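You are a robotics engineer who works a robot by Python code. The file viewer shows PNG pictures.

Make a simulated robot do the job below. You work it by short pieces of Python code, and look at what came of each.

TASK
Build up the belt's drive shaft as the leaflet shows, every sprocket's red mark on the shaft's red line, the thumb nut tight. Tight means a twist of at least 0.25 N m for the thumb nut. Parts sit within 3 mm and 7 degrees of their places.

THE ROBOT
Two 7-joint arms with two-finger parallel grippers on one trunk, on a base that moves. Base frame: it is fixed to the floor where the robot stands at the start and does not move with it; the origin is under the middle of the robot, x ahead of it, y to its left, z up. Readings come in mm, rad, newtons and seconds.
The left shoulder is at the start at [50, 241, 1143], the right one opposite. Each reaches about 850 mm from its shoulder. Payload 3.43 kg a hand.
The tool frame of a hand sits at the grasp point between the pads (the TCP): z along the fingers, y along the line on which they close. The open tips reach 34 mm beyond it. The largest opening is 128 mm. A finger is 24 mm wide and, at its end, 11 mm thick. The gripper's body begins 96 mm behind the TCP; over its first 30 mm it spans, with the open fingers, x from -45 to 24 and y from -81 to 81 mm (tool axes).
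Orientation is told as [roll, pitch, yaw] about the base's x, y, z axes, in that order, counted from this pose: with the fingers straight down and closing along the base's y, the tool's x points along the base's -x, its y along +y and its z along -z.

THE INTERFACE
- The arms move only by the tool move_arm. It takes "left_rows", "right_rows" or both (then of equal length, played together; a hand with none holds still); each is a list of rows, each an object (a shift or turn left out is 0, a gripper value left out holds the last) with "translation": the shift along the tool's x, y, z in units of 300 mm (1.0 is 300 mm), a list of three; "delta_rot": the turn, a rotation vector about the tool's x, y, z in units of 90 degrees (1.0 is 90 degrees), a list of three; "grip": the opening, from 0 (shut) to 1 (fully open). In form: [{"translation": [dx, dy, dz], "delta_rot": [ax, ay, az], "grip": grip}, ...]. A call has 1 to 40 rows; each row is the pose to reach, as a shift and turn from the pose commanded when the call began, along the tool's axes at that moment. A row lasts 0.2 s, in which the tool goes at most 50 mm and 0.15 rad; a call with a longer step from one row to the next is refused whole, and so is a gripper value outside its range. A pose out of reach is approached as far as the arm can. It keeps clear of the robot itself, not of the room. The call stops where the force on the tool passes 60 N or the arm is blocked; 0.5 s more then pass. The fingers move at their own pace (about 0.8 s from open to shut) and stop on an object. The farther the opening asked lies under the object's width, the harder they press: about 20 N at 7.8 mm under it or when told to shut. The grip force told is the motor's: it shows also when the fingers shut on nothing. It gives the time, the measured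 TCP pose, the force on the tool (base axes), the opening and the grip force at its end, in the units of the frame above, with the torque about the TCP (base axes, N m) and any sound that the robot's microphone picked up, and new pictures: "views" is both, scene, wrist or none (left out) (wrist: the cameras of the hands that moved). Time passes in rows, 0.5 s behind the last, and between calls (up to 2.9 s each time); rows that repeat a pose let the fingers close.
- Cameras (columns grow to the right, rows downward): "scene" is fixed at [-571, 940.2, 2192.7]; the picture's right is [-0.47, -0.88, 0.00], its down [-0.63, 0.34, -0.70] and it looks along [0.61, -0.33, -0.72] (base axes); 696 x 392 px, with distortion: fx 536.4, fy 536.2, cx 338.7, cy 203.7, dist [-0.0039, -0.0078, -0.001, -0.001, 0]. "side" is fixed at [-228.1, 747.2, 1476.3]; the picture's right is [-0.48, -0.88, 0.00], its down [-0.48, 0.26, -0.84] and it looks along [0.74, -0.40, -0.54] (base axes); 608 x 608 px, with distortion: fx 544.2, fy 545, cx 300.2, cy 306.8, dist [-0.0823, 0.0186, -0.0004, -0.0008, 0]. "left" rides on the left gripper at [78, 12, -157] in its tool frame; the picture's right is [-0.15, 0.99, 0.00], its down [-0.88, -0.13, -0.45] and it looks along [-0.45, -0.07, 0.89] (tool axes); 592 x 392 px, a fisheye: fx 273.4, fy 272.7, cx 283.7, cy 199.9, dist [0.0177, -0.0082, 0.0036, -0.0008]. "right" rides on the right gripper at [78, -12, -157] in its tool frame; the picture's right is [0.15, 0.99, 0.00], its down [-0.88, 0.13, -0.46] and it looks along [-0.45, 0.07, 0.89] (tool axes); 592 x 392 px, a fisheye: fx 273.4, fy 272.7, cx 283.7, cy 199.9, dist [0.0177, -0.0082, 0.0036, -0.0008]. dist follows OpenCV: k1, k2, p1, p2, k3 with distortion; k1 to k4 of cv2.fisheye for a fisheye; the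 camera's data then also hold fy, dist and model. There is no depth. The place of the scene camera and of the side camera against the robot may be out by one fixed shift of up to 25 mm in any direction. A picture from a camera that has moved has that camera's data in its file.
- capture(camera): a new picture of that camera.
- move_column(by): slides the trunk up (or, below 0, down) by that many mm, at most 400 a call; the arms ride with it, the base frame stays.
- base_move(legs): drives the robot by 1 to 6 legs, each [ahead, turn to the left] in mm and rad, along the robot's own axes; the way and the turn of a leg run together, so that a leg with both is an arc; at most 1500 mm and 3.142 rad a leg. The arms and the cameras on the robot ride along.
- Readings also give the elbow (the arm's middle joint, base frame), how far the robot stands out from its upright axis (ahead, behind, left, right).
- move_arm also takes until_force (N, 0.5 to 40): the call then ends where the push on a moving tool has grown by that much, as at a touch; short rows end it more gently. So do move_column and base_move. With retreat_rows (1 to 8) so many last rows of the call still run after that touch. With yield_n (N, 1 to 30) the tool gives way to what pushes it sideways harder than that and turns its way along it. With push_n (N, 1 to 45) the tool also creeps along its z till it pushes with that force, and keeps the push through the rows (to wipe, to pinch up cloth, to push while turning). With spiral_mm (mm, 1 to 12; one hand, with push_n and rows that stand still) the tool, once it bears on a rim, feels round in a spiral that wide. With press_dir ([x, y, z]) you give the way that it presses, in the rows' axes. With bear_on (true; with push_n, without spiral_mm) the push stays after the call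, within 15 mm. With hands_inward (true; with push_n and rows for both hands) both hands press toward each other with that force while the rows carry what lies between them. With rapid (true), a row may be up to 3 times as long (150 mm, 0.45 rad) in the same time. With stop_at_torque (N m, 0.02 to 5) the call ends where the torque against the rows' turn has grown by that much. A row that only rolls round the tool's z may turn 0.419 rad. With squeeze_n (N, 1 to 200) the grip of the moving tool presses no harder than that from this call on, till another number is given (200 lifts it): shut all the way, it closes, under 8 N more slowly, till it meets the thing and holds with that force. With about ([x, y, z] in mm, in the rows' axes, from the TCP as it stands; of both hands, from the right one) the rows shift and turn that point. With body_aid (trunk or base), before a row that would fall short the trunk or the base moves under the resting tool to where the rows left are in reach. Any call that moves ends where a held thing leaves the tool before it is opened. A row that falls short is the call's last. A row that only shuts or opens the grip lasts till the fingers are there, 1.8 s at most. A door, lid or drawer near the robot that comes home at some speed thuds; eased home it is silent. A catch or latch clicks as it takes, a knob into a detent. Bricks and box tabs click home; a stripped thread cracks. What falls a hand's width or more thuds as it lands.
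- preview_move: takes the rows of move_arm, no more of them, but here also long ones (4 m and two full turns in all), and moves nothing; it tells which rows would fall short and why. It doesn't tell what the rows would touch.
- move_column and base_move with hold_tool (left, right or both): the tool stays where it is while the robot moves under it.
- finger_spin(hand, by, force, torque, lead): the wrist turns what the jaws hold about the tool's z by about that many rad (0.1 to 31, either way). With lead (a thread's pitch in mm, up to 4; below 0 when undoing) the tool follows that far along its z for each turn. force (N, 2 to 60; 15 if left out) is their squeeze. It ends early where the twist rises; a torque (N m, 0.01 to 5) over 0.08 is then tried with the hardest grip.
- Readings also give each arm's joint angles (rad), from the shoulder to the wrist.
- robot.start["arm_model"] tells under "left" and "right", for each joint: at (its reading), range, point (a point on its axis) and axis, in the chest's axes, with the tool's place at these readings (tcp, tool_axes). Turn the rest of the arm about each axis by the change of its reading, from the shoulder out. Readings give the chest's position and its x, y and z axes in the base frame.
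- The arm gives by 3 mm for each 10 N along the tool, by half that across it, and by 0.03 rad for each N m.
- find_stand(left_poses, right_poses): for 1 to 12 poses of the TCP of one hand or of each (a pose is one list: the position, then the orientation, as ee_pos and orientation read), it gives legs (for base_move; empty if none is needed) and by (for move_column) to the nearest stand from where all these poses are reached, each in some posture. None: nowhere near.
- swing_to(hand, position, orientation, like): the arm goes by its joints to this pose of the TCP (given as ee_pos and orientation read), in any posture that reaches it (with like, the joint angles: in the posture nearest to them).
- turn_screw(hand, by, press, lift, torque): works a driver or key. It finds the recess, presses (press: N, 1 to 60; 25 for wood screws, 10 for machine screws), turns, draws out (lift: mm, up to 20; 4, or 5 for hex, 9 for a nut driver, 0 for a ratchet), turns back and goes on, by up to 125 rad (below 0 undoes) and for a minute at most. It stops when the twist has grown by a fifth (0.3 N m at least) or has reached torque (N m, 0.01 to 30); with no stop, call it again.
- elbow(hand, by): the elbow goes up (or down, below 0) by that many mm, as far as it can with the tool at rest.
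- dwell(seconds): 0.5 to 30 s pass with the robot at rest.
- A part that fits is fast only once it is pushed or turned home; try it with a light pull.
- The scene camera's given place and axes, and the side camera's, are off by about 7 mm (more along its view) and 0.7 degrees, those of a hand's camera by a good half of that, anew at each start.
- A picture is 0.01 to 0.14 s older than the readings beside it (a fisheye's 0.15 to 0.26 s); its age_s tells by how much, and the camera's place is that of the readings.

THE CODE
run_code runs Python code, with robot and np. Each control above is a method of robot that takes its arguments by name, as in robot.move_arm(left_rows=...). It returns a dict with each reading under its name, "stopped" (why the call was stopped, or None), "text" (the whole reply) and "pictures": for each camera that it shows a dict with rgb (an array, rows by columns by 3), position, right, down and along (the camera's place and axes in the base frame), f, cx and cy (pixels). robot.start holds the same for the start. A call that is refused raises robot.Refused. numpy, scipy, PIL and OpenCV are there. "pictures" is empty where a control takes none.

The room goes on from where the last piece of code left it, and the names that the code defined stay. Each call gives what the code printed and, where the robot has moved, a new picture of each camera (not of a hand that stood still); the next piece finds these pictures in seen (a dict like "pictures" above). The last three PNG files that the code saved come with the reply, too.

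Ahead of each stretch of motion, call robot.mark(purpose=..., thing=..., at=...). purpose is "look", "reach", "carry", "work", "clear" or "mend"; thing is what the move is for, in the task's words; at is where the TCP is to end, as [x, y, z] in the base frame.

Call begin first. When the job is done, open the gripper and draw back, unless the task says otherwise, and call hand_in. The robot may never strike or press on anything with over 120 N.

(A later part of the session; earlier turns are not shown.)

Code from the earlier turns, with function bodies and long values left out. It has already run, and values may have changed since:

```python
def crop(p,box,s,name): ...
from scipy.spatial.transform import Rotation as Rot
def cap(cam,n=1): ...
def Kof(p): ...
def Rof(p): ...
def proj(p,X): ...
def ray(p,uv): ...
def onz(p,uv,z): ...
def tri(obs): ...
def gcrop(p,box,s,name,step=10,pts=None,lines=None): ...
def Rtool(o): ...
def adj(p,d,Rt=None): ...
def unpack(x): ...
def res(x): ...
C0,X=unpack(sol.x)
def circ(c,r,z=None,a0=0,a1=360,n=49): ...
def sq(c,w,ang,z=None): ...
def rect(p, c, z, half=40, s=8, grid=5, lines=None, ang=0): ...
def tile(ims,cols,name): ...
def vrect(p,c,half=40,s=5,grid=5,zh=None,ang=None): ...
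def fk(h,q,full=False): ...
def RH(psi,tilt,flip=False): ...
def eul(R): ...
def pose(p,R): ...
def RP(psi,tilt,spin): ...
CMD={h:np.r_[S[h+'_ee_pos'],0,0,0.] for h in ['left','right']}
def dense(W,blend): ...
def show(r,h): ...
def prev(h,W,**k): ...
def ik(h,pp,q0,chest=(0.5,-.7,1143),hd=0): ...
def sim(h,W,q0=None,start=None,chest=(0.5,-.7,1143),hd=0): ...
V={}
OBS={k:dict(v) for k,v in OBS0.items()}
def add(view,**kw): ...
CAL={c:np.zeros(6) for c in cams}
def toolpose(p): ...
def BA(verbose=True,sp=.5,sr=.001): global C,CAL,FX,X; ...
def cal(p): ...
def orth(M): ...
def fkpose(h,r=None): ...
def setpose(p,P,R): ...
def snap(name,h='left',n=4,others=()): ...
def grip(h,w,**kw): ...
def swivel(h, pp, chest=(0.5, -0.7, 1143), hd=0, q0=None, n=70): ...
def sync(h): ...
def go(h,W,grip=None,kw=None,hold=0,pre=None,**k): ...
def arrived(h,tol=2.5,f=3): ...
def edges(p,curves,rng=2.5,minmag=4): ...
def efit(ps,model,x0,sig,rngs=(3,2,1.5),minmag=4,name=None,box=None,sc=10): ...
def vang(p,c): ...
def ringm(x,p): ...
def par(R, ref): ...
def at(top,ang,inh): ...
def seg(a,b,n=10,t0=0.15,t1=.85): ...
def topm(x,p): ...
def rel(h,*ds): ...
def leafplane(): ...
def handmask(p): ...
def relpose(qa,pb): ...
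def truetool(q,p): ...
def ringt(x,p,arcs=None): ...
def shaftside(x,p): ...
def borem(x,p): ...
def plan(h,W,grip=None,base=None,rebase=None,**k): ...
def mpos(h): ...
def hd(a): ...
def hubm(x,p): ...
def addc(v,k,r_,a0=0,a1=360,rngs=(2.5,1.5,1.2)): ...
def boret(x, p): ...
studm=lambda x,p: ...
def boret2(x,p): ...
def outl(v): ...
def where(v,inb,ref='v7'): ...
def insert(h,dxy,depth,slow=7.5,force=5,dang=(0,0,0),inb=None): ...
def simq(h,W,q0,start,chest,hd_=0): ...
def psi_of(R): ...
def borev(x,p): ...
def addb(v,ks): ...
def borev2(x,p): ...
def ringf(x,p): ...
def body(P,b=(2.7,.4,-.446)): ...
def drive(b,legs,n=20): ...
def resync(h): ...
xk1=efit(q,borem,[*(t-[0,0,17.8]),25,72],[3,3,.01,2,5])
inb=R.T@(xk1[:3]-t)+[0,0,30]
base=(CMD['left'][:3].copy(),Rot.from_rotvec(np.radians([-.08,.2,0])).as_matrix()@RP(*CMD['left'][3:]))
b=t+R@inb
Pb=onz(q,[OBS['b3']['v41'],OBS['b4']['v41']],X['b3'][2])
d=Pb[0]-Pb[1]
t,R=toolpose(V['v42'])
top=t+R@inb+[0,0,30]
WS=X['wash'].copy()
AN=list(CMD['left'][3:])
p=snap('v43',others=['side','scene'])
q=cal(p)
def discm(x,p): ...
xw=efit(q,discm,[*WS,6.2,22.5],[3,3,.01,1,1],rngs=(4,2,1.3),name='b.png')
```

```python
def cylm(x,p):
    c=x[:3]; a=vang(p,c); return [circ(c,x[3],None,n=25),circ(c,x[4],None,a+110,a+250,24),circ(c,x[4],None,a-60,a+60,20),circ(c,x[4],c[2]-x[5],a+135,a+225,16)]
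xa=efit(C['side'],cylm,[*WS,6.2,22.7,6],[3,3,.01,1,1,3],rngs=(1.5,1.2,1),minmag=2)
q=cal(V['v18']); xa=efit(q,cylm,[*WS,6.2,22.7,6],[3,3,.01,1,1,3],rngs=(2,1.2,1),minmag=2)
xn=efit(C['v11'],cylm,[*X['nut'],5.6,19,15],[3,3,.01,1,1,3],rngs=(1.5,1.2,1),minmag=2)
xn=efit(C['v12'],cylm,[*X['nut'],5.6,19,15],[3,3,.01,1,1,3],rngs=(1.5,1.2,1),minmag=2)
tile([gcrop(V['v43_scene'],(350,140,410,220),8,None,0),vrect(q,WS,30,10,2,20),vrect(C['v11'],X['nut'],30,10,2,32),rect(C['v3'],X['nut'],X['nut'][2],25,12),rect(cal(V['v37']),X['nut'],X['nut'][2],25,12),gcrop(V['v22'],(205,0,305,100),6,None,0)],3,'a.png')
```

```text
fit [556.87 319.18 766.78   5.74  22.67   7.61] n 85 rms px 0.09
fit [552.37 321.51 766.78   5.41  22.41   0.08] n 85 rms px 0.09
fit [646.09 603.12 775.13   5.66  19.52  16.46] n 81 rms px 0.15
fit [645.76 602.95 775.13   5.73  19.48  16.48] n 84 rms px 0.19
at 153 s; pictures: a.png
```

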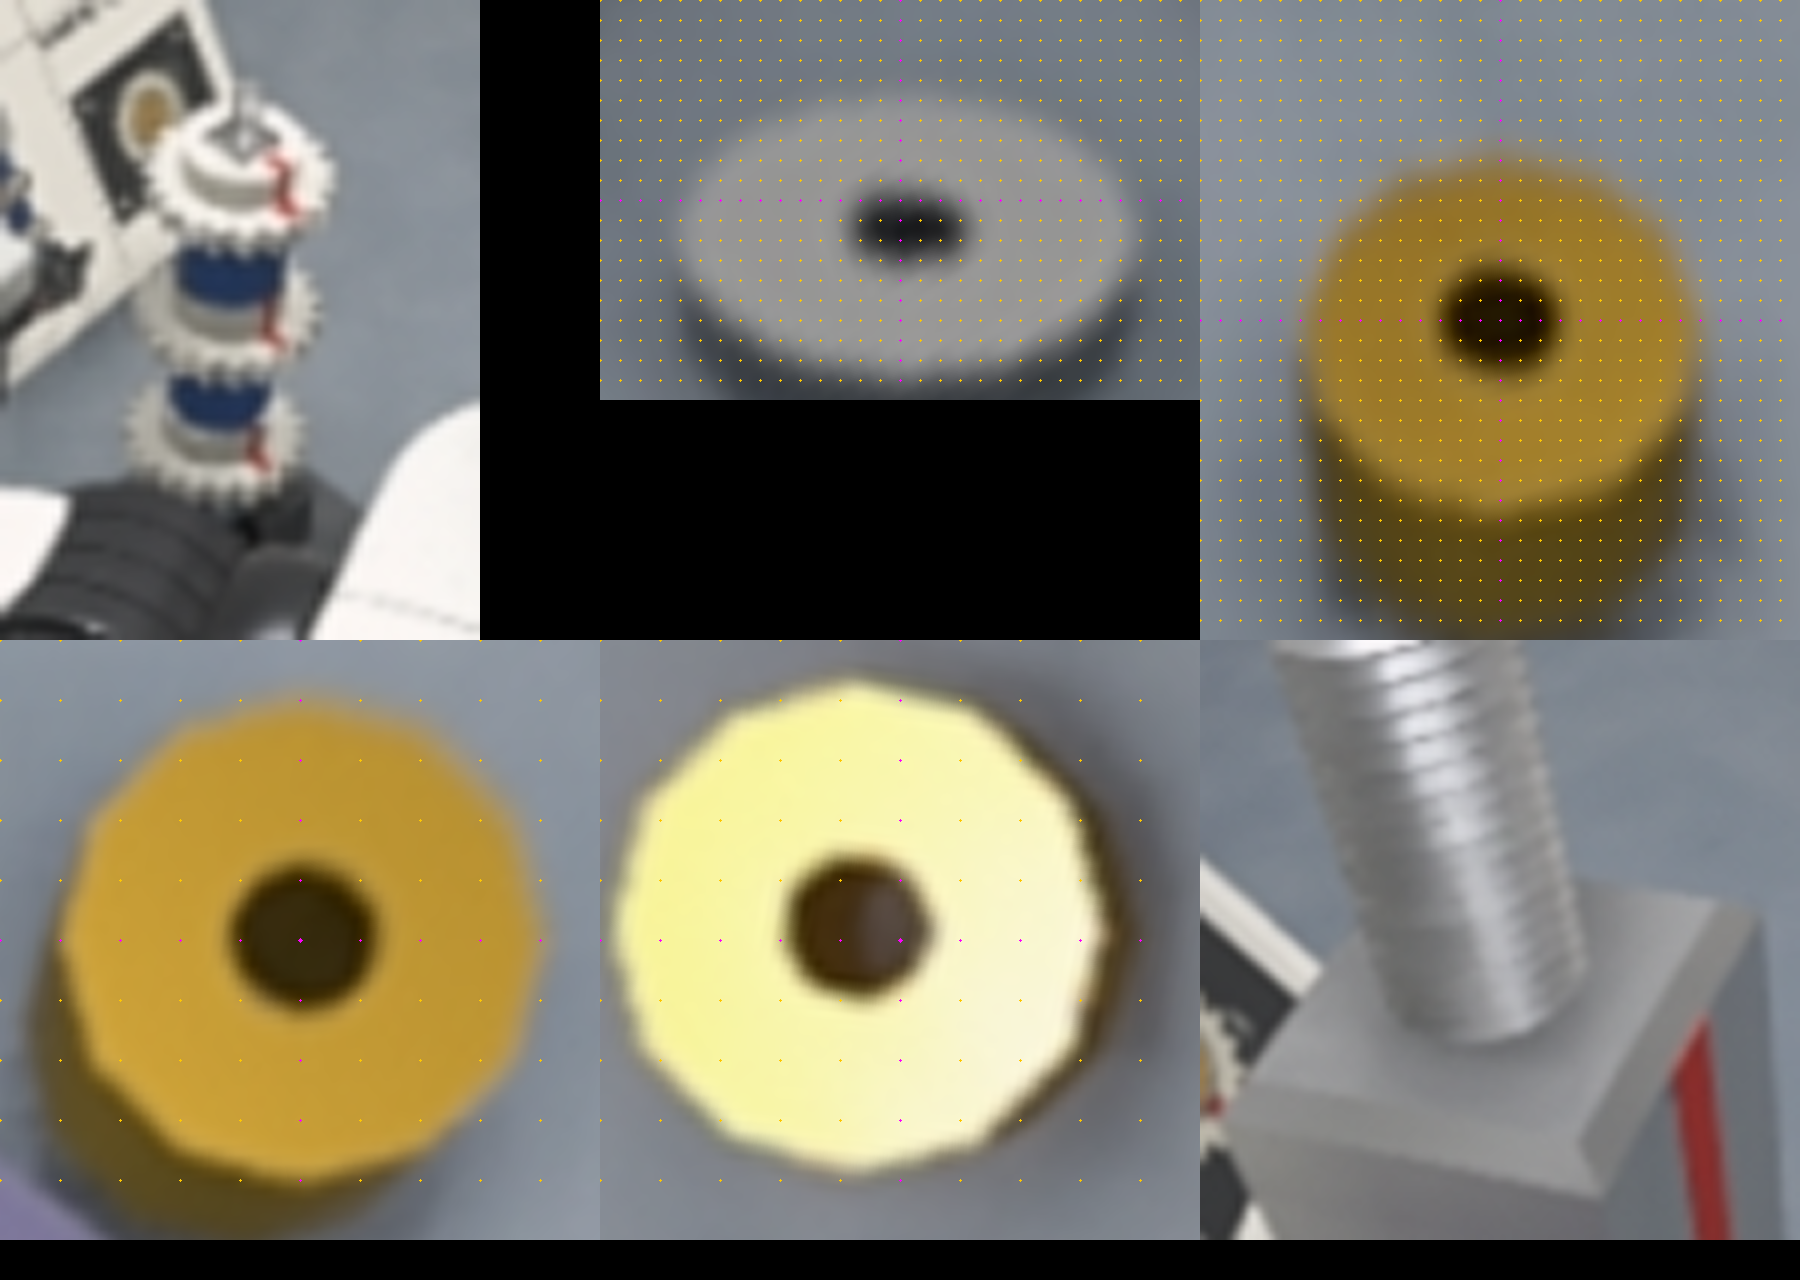

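```python
off=fkpose('left')[0]-CMD['left'][:3]; tw=xw[:3]-off; print(tw)
r=go('left',[[tw[0],tw[1],795.5,*AN]],step=6,kw=dict(until_force=3))
p=snap('v44'); xw0=efit(cal(p),discm,[*xw[:3],6.2,22.7],[3,3,.01,1,1],rngs=(3,2,1.3)); print(toolpose(p)[0])
assert arrived('left',4.5)
grip('left',0)
p=snap('v45',others=['side']); xw1=efit(cal(p),discm,xw0,[3,3,.01,1,1],rngs=(3,2,1.3)); print(toolpose(p)[0])
tile([gcrop(V[v],(230,120,340,220),7,None) for v in ['v44','v45']]+[gcrop(V['v45_side'],(270,320,330,375),12,None,0)],2,'a.png')
```

```text
[556.45936196 319.04336277 767.76105338]
8 rows
left t 155.1 pos [556.8 319.7 796.2] err [0.3 0.7 0.7] roterr deg [ 0.41  0.06 -0.09]
   F [-0.1, 0.4, 0.6] T [-0.02, 0.03, 0.0] grip 64.4 0.0 q [-0.077, 1.314, -0.089, 1.997, -1.876, 1.532, 1.742] elbow [460.2, 604.8, 1051.2] chest [5.1, 307.3, 1133.0] stopped None
    {"left joints allow a turn about the tool's z of": [4.712, -1.396]}
   fk-cmd [0.46 0.35 0.82]
v44 fk-cmd [0.46 0.35 0.82] [ 0.28 -0.08 -0.04] ee-fk [-0.1  0.3 -0.1] cam-fk [-0.4  0.4 -0. ]
fit [556.59 319.13 766.78   6.15  22.68] n 75 rms px 0.1
[556.92113046 319.39505048 796.32303935]
left t 156.1 pos [556.9 319.7 796.1] err [0.4 0.7 0.6] roterr deg [ 0.41  0.06 -0.09]
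   F [0.0, 0.5, 0.0] T [0.0, 0.02, -0.01] grip 43.1 19.9 q [-0.075, 1.314, -0.091, 1.997, -1.876, 1.532, 1.742] elbow [460.2, 604.8, 1051.2] chest [5.1, 307.3, 1133.0] stopped None
    {'left_mean force': [-0.06, 0.26, -0.04], 'right_mean force': [0.2, -0.23, 0.04], "left joints allow a turn about the tool's z of": [4.712, -1.396]}
v45 fk-cmd [0.41 0.19 0.83] [ 0.27 -0.08 -0.07] ee-fk [ 0.   0.5 -0.2] cam-fk [-0.3  0.4 -0. ]
fit [555.88 318.88 766.78   6.23  22.83] n 75 rms px 0.22
[556.8721021  319.23569648 796.33487676]
at 156 s; pictures: scene, left, side, a.png
```

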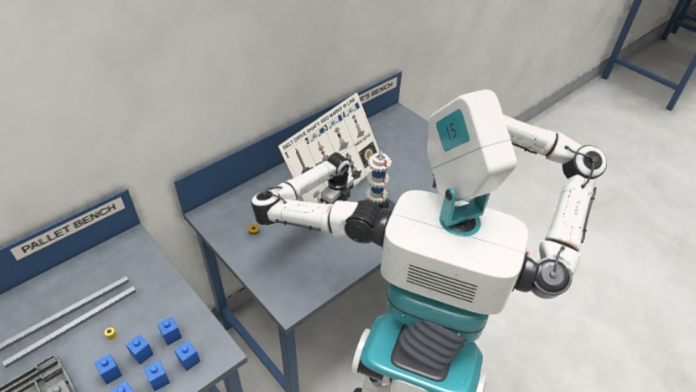

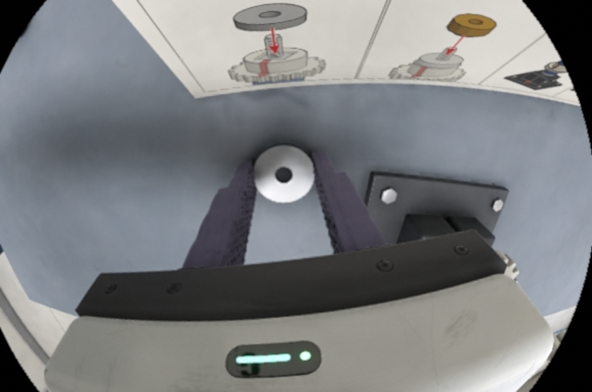

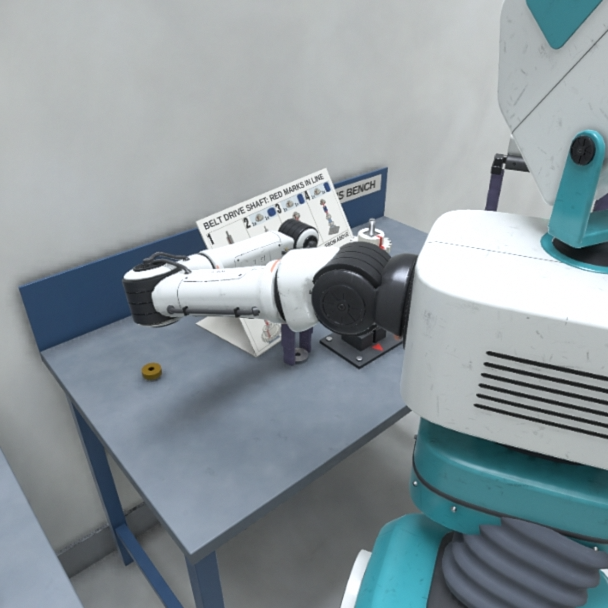

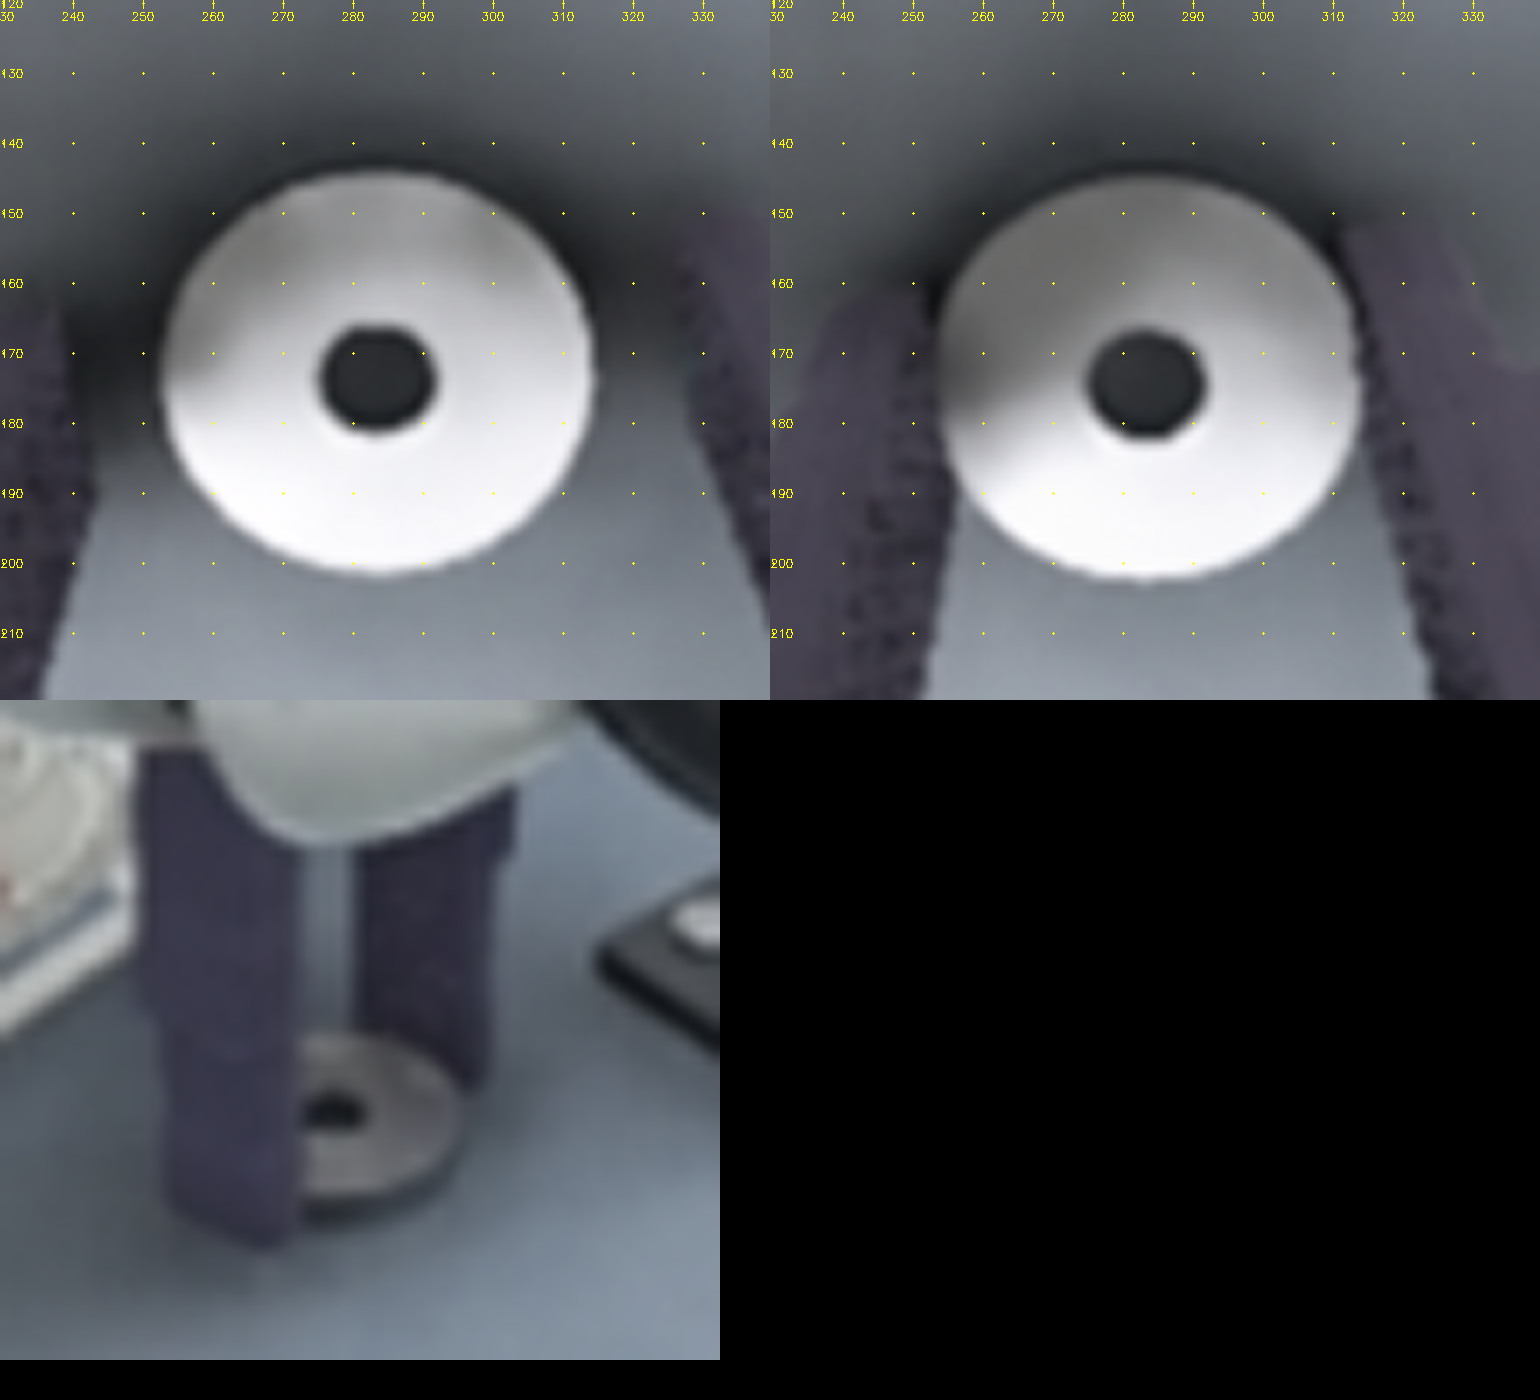

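```python
q=cal(V['v45']); t,R=toolpose(V['v45'])
xw1=efit(q,discm,[*xw0[:2],768,6.15,22.68],[3,3,.01,1,1]); inb=R.T@(xw1[:3]-[0,0,7.7]-t); print(inb)
robot.mark(purpose='carry',thing='washer',at=[534,169,1053])
r=go('left',[[556,319,950,*AN],[550,300,1112,*AN],[533.5,169.3,1112,*AN],at([533.6,169.3,1052],AN,inb)],blend=[60,60,14],step=36,hold=1)
p=snap('v46',others=['side']); q=cal(p); t,R=toolpose(p); b=t+R@inb; print(b)
addb('v42',['b3','b4']); addc('v42','wash',6); addc('v42','nut',5.6); addc('v41','wash',6); addc('v41','nut',5.6);  addc('v41','stud',5)
tile([gcrop(V[v],(230,120,340,220),7,None) for v in ['v45','v46']]+[gcrop(V['v46_side'],(340,190,400,245),12,None,0)],2,'a.png')
```

```text
fit [556.33 319.01 768.     6.19  22.67] n 75 rms px 0.22
[-0.69881544  0.11587762 36.03263625]
16 rows
left t 159.7 pos [ 535.   169.7 1086.9] err [ 0.8  0.  -1.1] roterr deg [0.31 0.02 0.02]
   F [0.0, 0.1, -0.4] T [0.01, 0.03, 0.03] grip 43.1 20.2 q [-0.483, 2.382, 0.621, 1.639, -0.878, 1.508, 1.796] elbow [459.8, 459.2, 1331.7] chest [5.1, 307.2, 1132.5] stopped None
    {"left joints allow a turn about the tool's z of": [4.887, -1.222]}
   fk-cmd [ 0.64 -0.68 -0.2 ]
v46 fk-cmd [ 0.64 -0.68 -0.2 ] [ 0.24 -0.09 -0.03] ee-fk [ 0.2  0.7 -0.9] cam-fk [-0.3  0.  -1.7]
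[ 534.29189001  168.773373   1051.80170412]
b3 243.43 87.53 [244.68  86.22]
b4 323.12 93.28 [324.38  92.2 ]
fit [553.96 319.97 766.78   5.79] n 30 rms px 0.1
fit [643.09 602.75 775.13   5.38] n 30 rms px 0.09
fit [554.45 319.81 766.78   5.71] n 30 rms px 0.1
fit [643.72 602.33 775.13   5.25] n 30 rms px 0.06
fit [ 533.77  169.43 1045.27    5.61] n 14 rms px 0.55
at 160 s; pictures: scene, left, side, a.png
```

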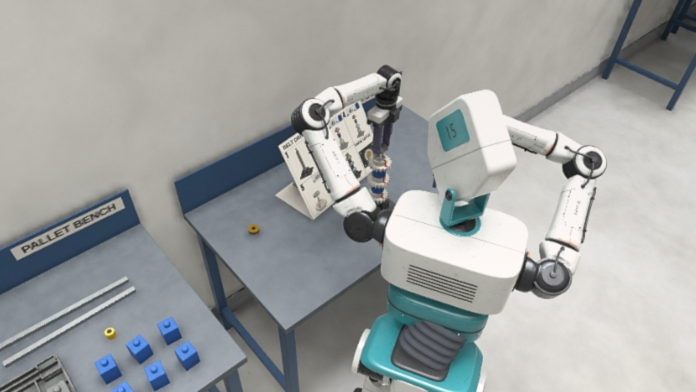

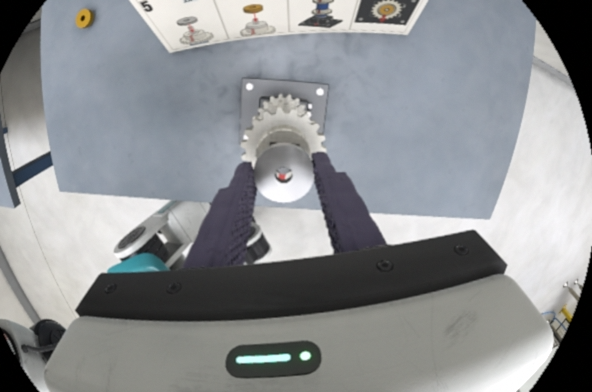

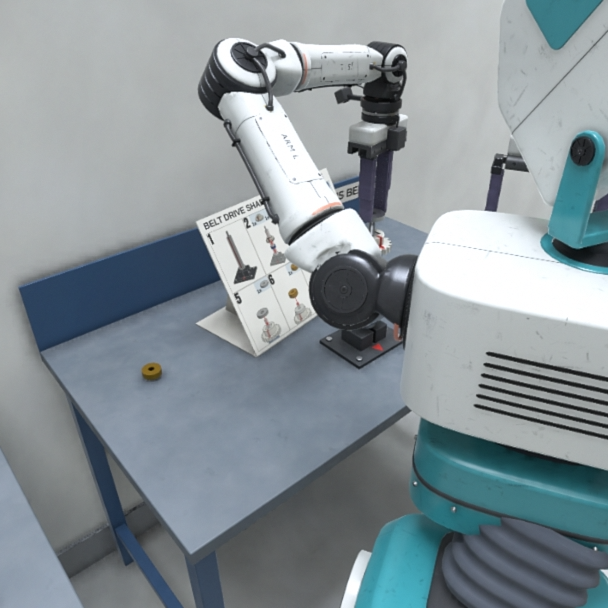

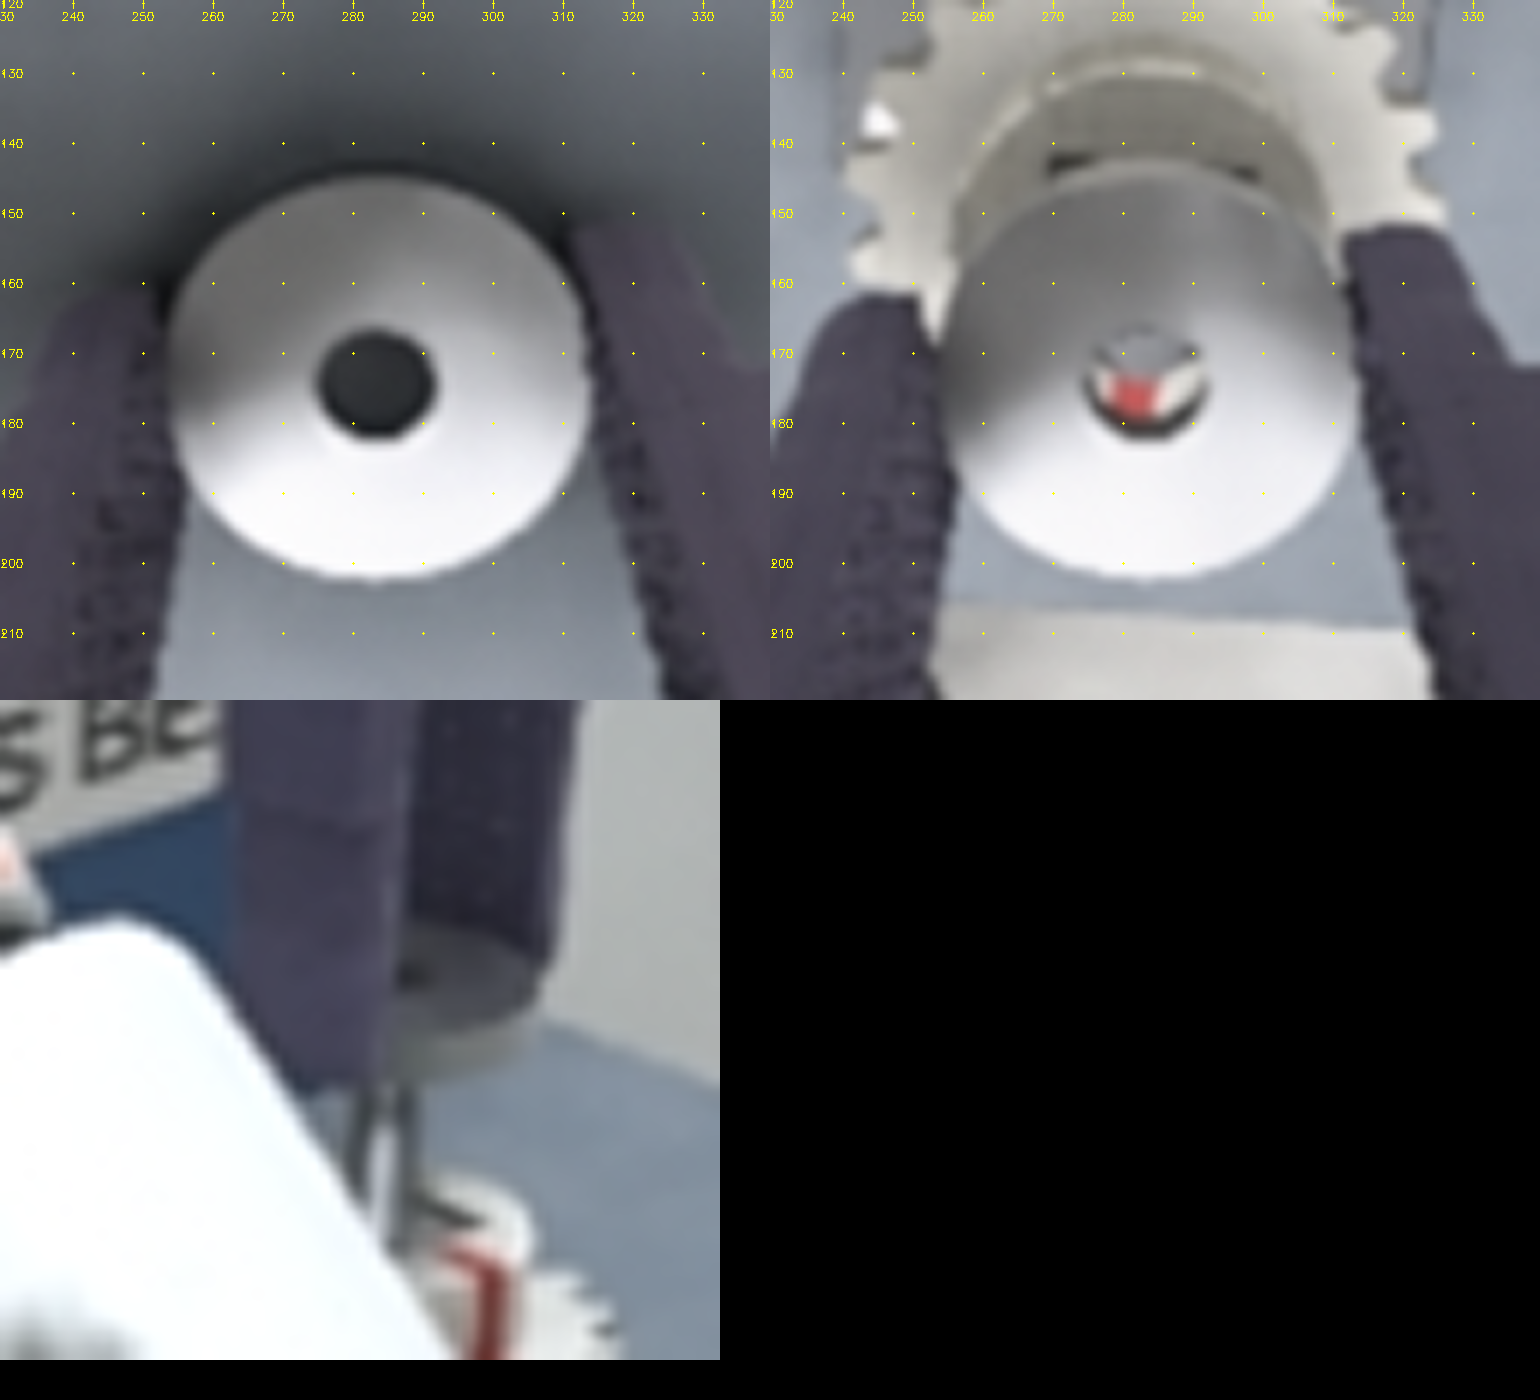

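```python
q=cal(V['v41']); x=efit(q,lambda x,p:[circ(x[:3],x[3],None,60,350,30)],[531.4,169.6,1045.3,5],[3,3,.01,1],rngs=(1.3,1)); add('v41',stud=tuple(proj(q,x[:3])[0]))
q=cal(V['v42']); x=efit(q,studm,[531.9,170.5,1045.3,5],[3,3,.01,1],rngs=(1.3,1),minmag=2); add('v42',stud=tuple(proj(q,x[:3])[0]))
addb('v46',['b3','b4']); addc('v46','nut',5.4)
q=cal(V['v46']); x=efit(q,lambda x,p:[circ(x[:3],5.05,None,150,260,16)],[*b[:2],1045.3],[3,3,.01],rngs=(2,1.3,1),minmag=2,name='b.png',sc=20); print('stud',x,'washer',b)
add('v46',stud=tuple(proj(q,x[:3])[0]))
BA(False,sp=1.,sr=.002); print(CAL['left'],X['stud'],np.mean([X[k] for k in ['b1','b2','b3','b4']],0))
q46=C['v46']; t,R=truetool(q46,V['v46'])
xw2=efit(q46,lambda x,p:[circ(x[:3],22.7,None,140,270,30),circ(x[:3],6.18,None,120,290,20)],t+R@inb+[0,0,7.7],[3,3,.01],rngs=(2,1.3,1)); print(t+R@inb,onz(q46,OBS['stud']['v46'],X['stud'][2]))
q42=C['v42']; t2,R2=truetool(q42,V['v42']); print('v42 bore',t2+R2@[.83,.22,17.8],onz(q42,OBS['stud']['v42'],X['stud'][2]))
q2,b2=where('v46',inb,'v42')
gcrop(V['v46'],(262,135,305,190),16,'a.png',0,lines=[proj(q46,circ(xw2,5.05,1045.3)),proj(q46,circ(xw2,6.2)),proj(q46,circ(xw2,6.2,xw2[2]-7.7)),proj(q46,sq(xw2,25.3,11.8,1017))])
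```

```text
fit [ 531.58  169.66 1045.3     5.1 ] n 30 rms px 0.31
fit [ 531.88  170.5  1045.3     5.08] n 26 rms px 0.36
b3 248.98 86.2 [248.79  86.46]
b4 319.6 91.41 [319.68  91.71]
fit [646.47 602.8  775.13   5.24] n 30 rms px 0.07
fit [ 534.01  168.99 1045.3 ] n 14 rms px 0.34
stud [ 534.00697468  168.98526405 1045.30000867] washer [ 534.29189001  168.773373   1051.80170412]
[-1.6240677   5.34094513  1.49266771 -0.00197447 -0.00820422 -0.0013599 ] [ 533.71385366  169.60191215 1046.40056636] [533.60897309 169.91228006 773.44677529]
fit [ 533.62  169.23 1059.65] n 50 rms px 0.23
[ 533.63684857  169.21538329 1051.95289755] [[ 533.70227118  169.53988379 1046.40056636]]
v42 bore [ 533.87815334  169.35882592 1017.48919663] [[ 533.68122871  169.62373044 1046.40056636]]
49 med 0.1589351878758265 sd [0.8755 0.8043 0.6526 0.0023 0.0015 0.0012]
v46 bottom [ 533.09  170.37 1051.19] rot [ 0.04 -0.05 -0.07]
at 160 s; pictures: b.png, a.png
```

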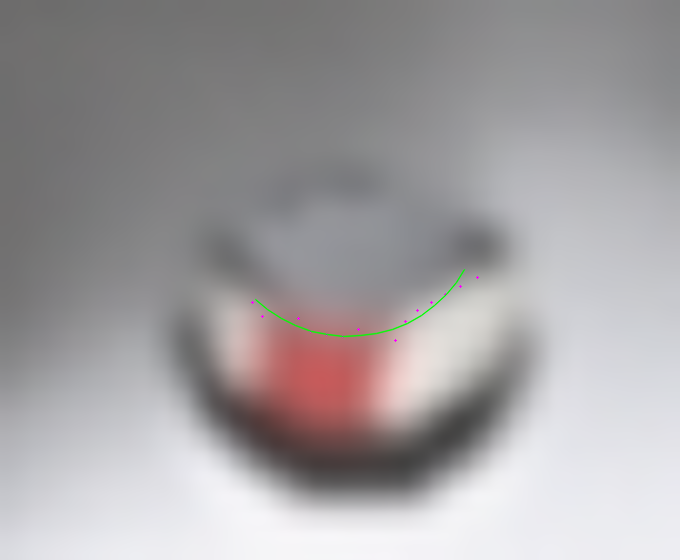

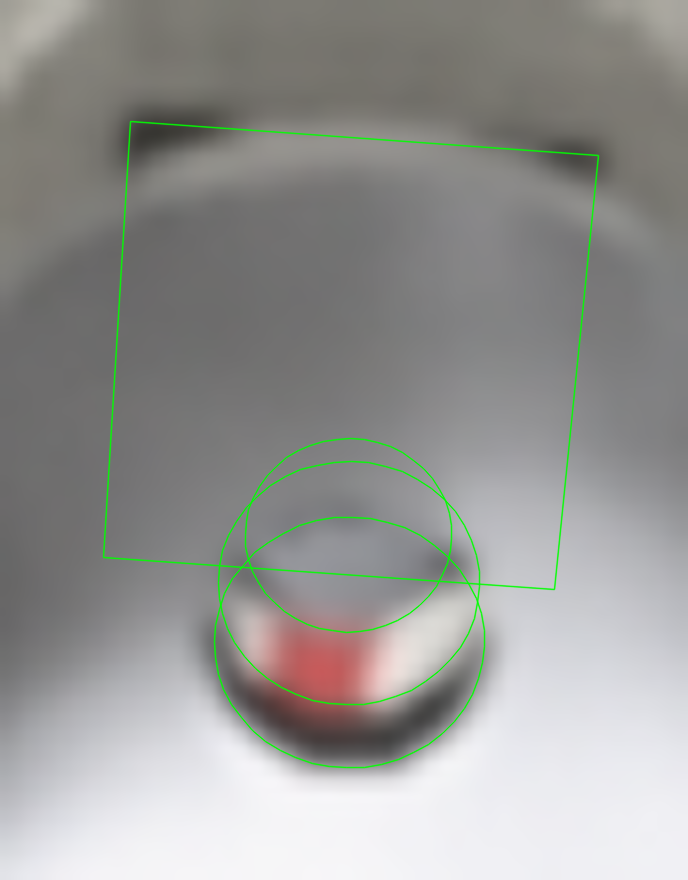

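```python
r=insert('left',[.15,.3],38,slow=11,force=4)
p=snap('v47',others=['side','scene']); t,R=toolpose(p); print(t+R@inb)
tile([gcrop(p,(220,100,350,240),6,None,0),gcrop(V['v47_side'],(340,195,400,255),12,None,0)],2,'a.png')
```

```text
16 rows; went 33.3
left t 163.4 pos [ 535.2  171.6 1053.6] err [ 0.9  1.6 -1.1] roterr deg [ 0.31  0.01 -0.09]
   F [-0.5, 0.1, 0.5] T [0.01, 0.0, 0.0] grip 43.1 20.0 q [-0.511, 2.361, 0.585, 1.702, -0.915, 1.426, 1.817] elbow [465.2, 458.6, 1323.3] chest [5.1, 307.3, 1132.5] stopped stopped in row 16 (left hand): the force on the tool changed by as much as was asked; the commanded pose now lies on the row's line, as far along as the tool got
    {"left joints allow a turn about the tool's z of": [4.887, -1.222], 'stopped in row 16 (left hand)': "the force on the tool changed by as much as was asked; the commanded pose now lies on the row's line, as far along as the tool got"}
v47 fk-cmd [ 1.24  0.41 -0.2 ] [ 0.31 -0.12  0.02] ee-fk [-0.4  1.2 -0.9] cam-fk [-0.2 -0.6 -1.5]
[ 535.06037562  170.20871209 1018.4611469 ]
at 163 s; pictures: scene, left, side, a.png
```

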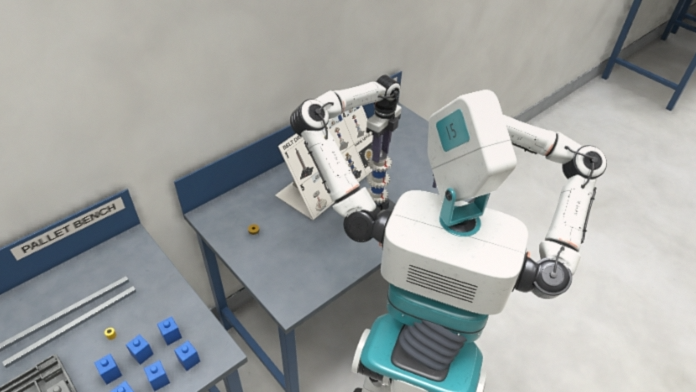

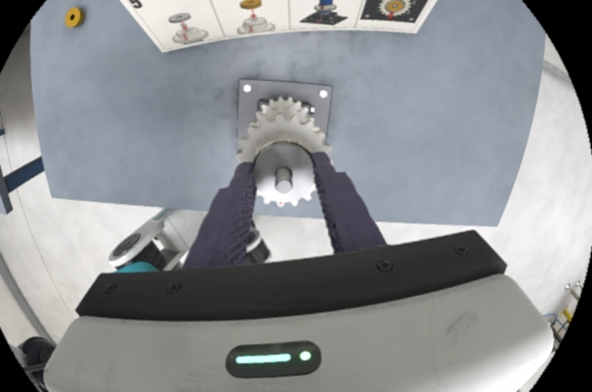

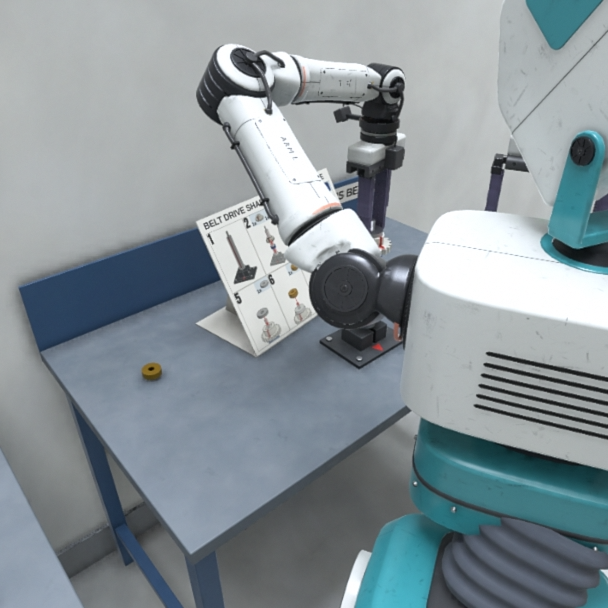

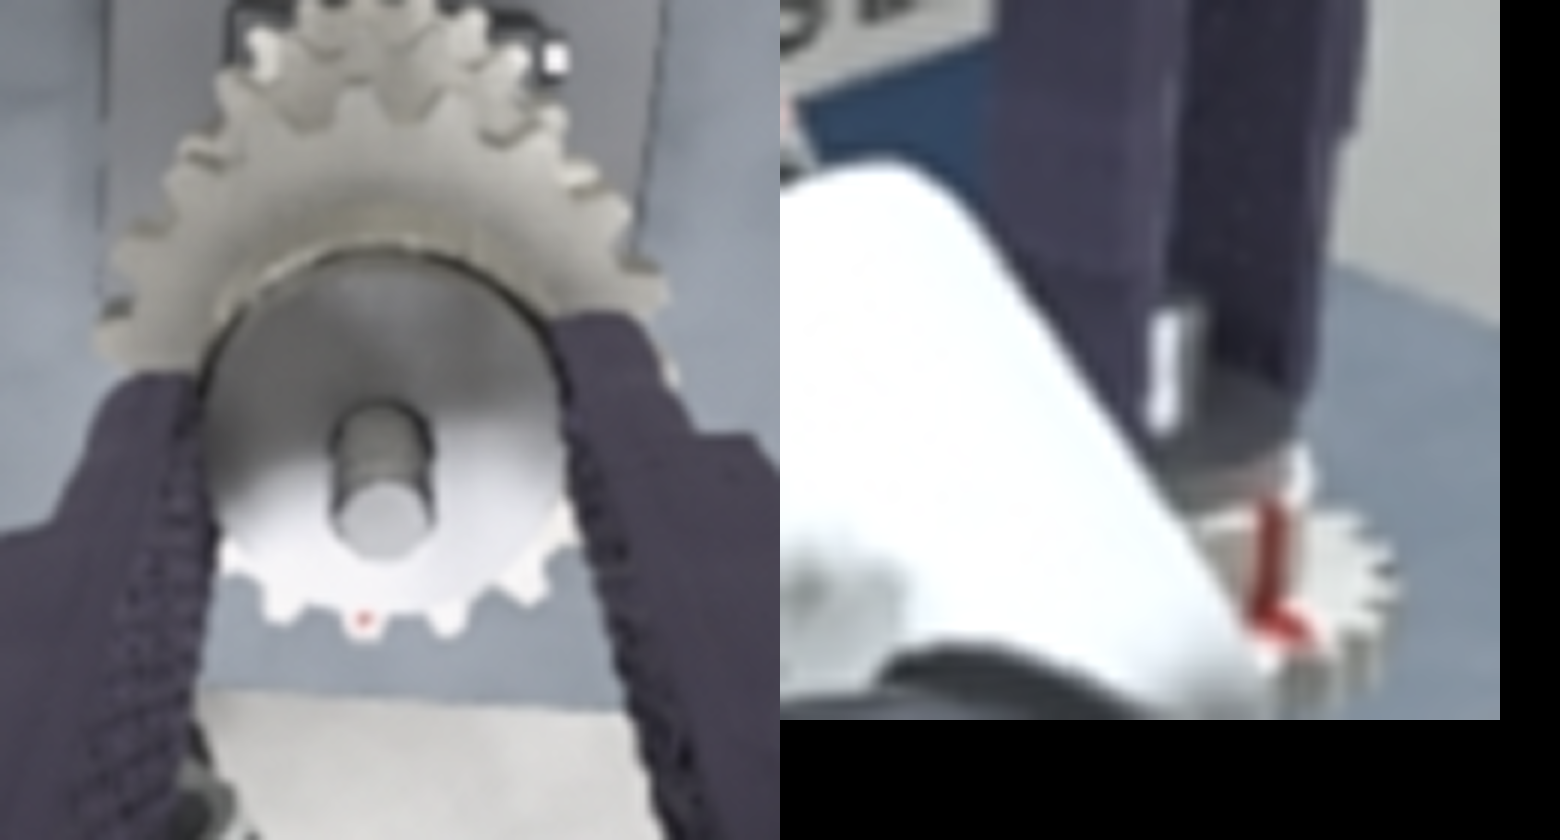

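```python
NT=X['nut'].copy()
robot.mark(purpose='clear',thing='washer',at=[534,175,1105])
grip('left',60)
robot.mark(purpose='reach',thing='thumb nut',at=[float(NT[0]),float(NT[1]),798.5])
base=(CMD['left'][:3].copy(),Rot.from_rotvec(np.radians([.2,-.04,0])).as_matrix()@RP(*CMD['left'][3:]))
AT=[45,0,-180]
r=go('left',[[534,170,1115,*AN],[540,300,1100,30,0,-180],[580,530,960,42,0,-180],[NT[0],NT[1],880,*AT],[NT[0],NT[1],835,*AT]],blend=[22,60,90,30],step=38,hold=1,base=base)
p=snap('v48',others=['side','scene']); q=cal(p)
def nutm(x,p):
    a=np.radians(x[5]+30*np.arange(13)); s=np.c_[x[0]+x[4]*np.cos(a),x[1]+x[4]*np.sin(a),np.full(13,x[2])]
    return [circ(x[:3],x[3],None,n=25)]+[seg(s[i],s[i+1],5,.2,.8) for i in range(12)]
xn=efit(q,nutm,[*NT,5.8,20,0],[3,3,.01,1,1,5],rngs=(4,2,1.3),name='b.png')
gcrop(V['v48_side'],(340,200,405,265),12,'a.png',0)
```

```text
left t 164.2 pos [ 535.2  171.6 1053.6] err [ 0.9  1.6 -1.1] roterr deg [ 0.41  0.06 -0.09]
   F [1.1, 0.5, -0.7] T [0.01, -0.02, -0.01] grip 60.0 0.1 q [-0.511, 2.361, 0.585, 1.702, -0.915, 1.426, 1.817] elbow [465.2, 458.6, 1323.3] chest [5.1, 307.3, 1132.5] stopped None
    {'left_mean force': [-0.09, -0.02, 0.18], 'right_mean force': [-0.2, -0.1, 0.14], "left joints allow a turn about the tool's z of": [4.887, -1.222]}
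19 rows
left t 168.1 pos [646.3 601.6 833.3] err [ 0.6 -1.1 -1.7] roterr deg [-0.2   0.12 -0.39]
   F [-0.3, 0.6, 0.5] T [0.02, 0.0, -0.01] grip 60.0 0.0 q [0.897, 2.012, -1.468, 1.538, -1.241, 1.08, 1.115] elbow [389.0, 674.3, 1205.7] chest [5.1, 307.3, 1132.5] stopped None
    {"left joints allow a turn about the tool's z of": [4.189, -1.92]}
   fk-cmd [ 1.32  0.37 -1.58]
v48 fk-cmd [ 1.32  0.37 -1.58] [-0.19  0.11 -0.35] ee-fk [-0.7 -1.5 -0.1] cam-fk [-1.2 -0.2 -0.5]
fit [646.35 602.64 775.83   5.85  20.35  -0.13] n 85 rms px 0.12
at 168 s; pictures: scene, left, side, b.png, a.png
```

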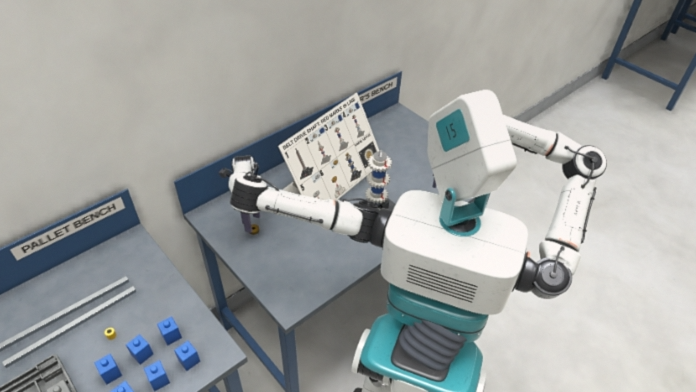

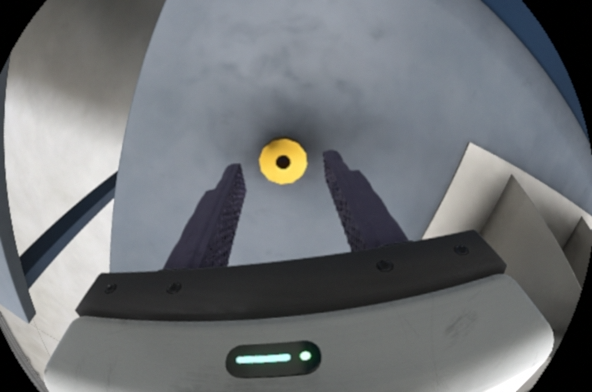

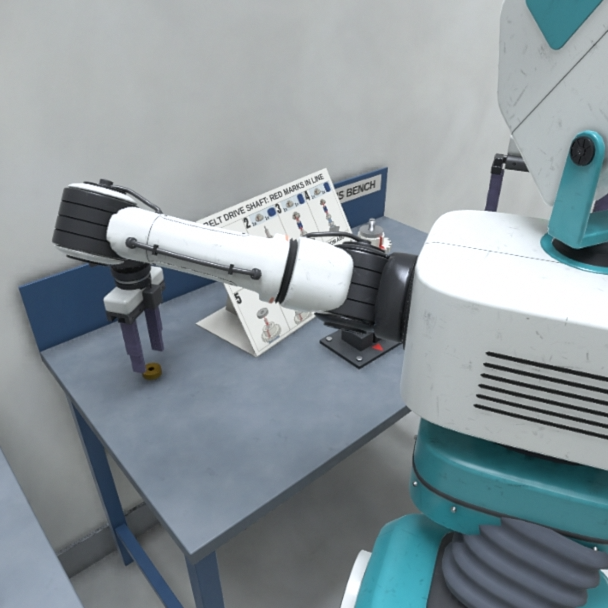

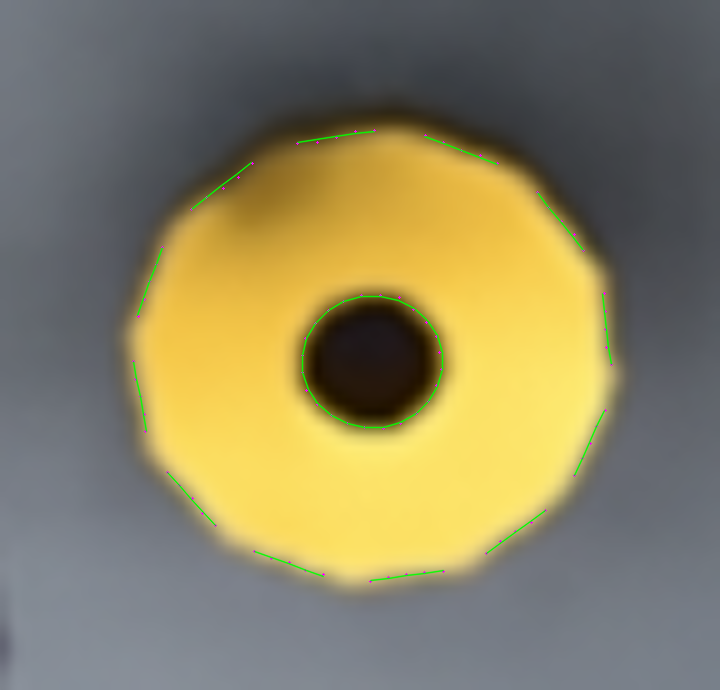

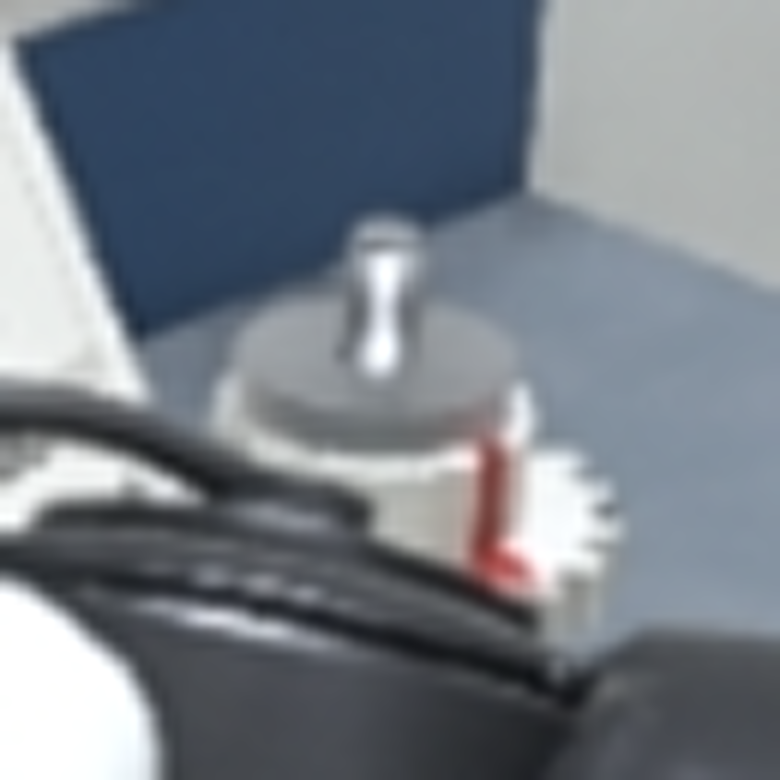

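```python
t,R=toolpose(V['v48']); d=xn[:3]-(t+R@[0,0,t[2]-xn[2]]); print(d)
r=go('left',rel('left',[d[0]+.1,d[1]+.1,-35.5]),step=10)
p=snap('v49'); xn0=efit(cal(p),nutm,xn,[3,3,.01,1,1,5],rngs=(3,2,1.3)); t,R=toolpose(p); print(R.T@(xn0[:3]-t))
if arrived('left',4) and abs((R.T@(xn0[:3]-t))[0])<.7:
    grip('left',0)
    p=snap('v50'); t,R=toolpose(p); xn1=efit(cal(p),nutm,xn0+[0,0,1.3,0,0,0],[3,3,.01,1,1,5],rngs=(3,2,1.3)); print(R.T@(xn1[:3]-t))
    tile([gcrop(V[v],(230,120,340,220),7,None) for v in ['v49','v50']],2,'a.png')
```

```text
[-0.57779867 -0.2659961  -0.00041433]
6 rows
left t 169.6 pos [645.6 603.4 798.5] err [ 0.4  0.8 -1. ] roterr deg [-0.2   0.12  0.07]
   F [0.6, -0.6, -0.2] T [0.02, -0.01, 0.0] grip 60.0 0.0 q [0.881, 1.957, -1.545, 1.51, -1.232, 0.986, 1.119] elbow [401.0, 667.9, 1196.8] chest [5.2, 307.3, 1132.5] stopped None
    {"left joints allow a turn about the tool's z of": [4.189, -1.92]}
   fk-cmd [ 1.22  0.47 -0.9 ]
v49 fk-cmd [ 1.22  0.47 -0.9 ] [-0.13  0.18  0.14] ee-fk [-0.9  0.4 -0.1] cam-fk [-0.1 -0.  -0.6]
fit [645.25 603.22 775.83   5.94  20.24   0.01] n 85 rms px 0.14
[-0.63307236 -0.97789711 22.78037127]
left t 170.9 pos [645.5 603.6 798.5] err [ 0.3  1.  -1. ] roterr deg [-0.2   0.12  0.07]
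   F [-1.0, -0.2, 0.0] T [-0.03, 0.01, -0.05] grip 38.5 20.0 q [0.881, 1.957, -1.545, 1.51, -1.232, 0.984, 1.119] elbow [401.0, 667.9, 1196.8] chest [4.6, 307.8, 1131.5] stopped None
    {'left_mean force': [0.05, -0.04, 0.24], 'right_mean force': [-0.16, -0.26, 0.13], "left joints allow a turn about the tool's z of": [4.189, -1.92]}
v50 fk-cmd [ 1.13  0.77 -1.82] [-0.17  0.07  0.13] ee-fk [-0.9  0.3  0.8] cam-fk [ 0.1 -0.2  0.3]
fit [646.17 602.84 777.13   5.93  20.12  -0.09] n 85 rms px 0.17
[-0.42734516  0.18447513 20.55334908]
at 171 s; pictures: scene, left, side, a.png
```

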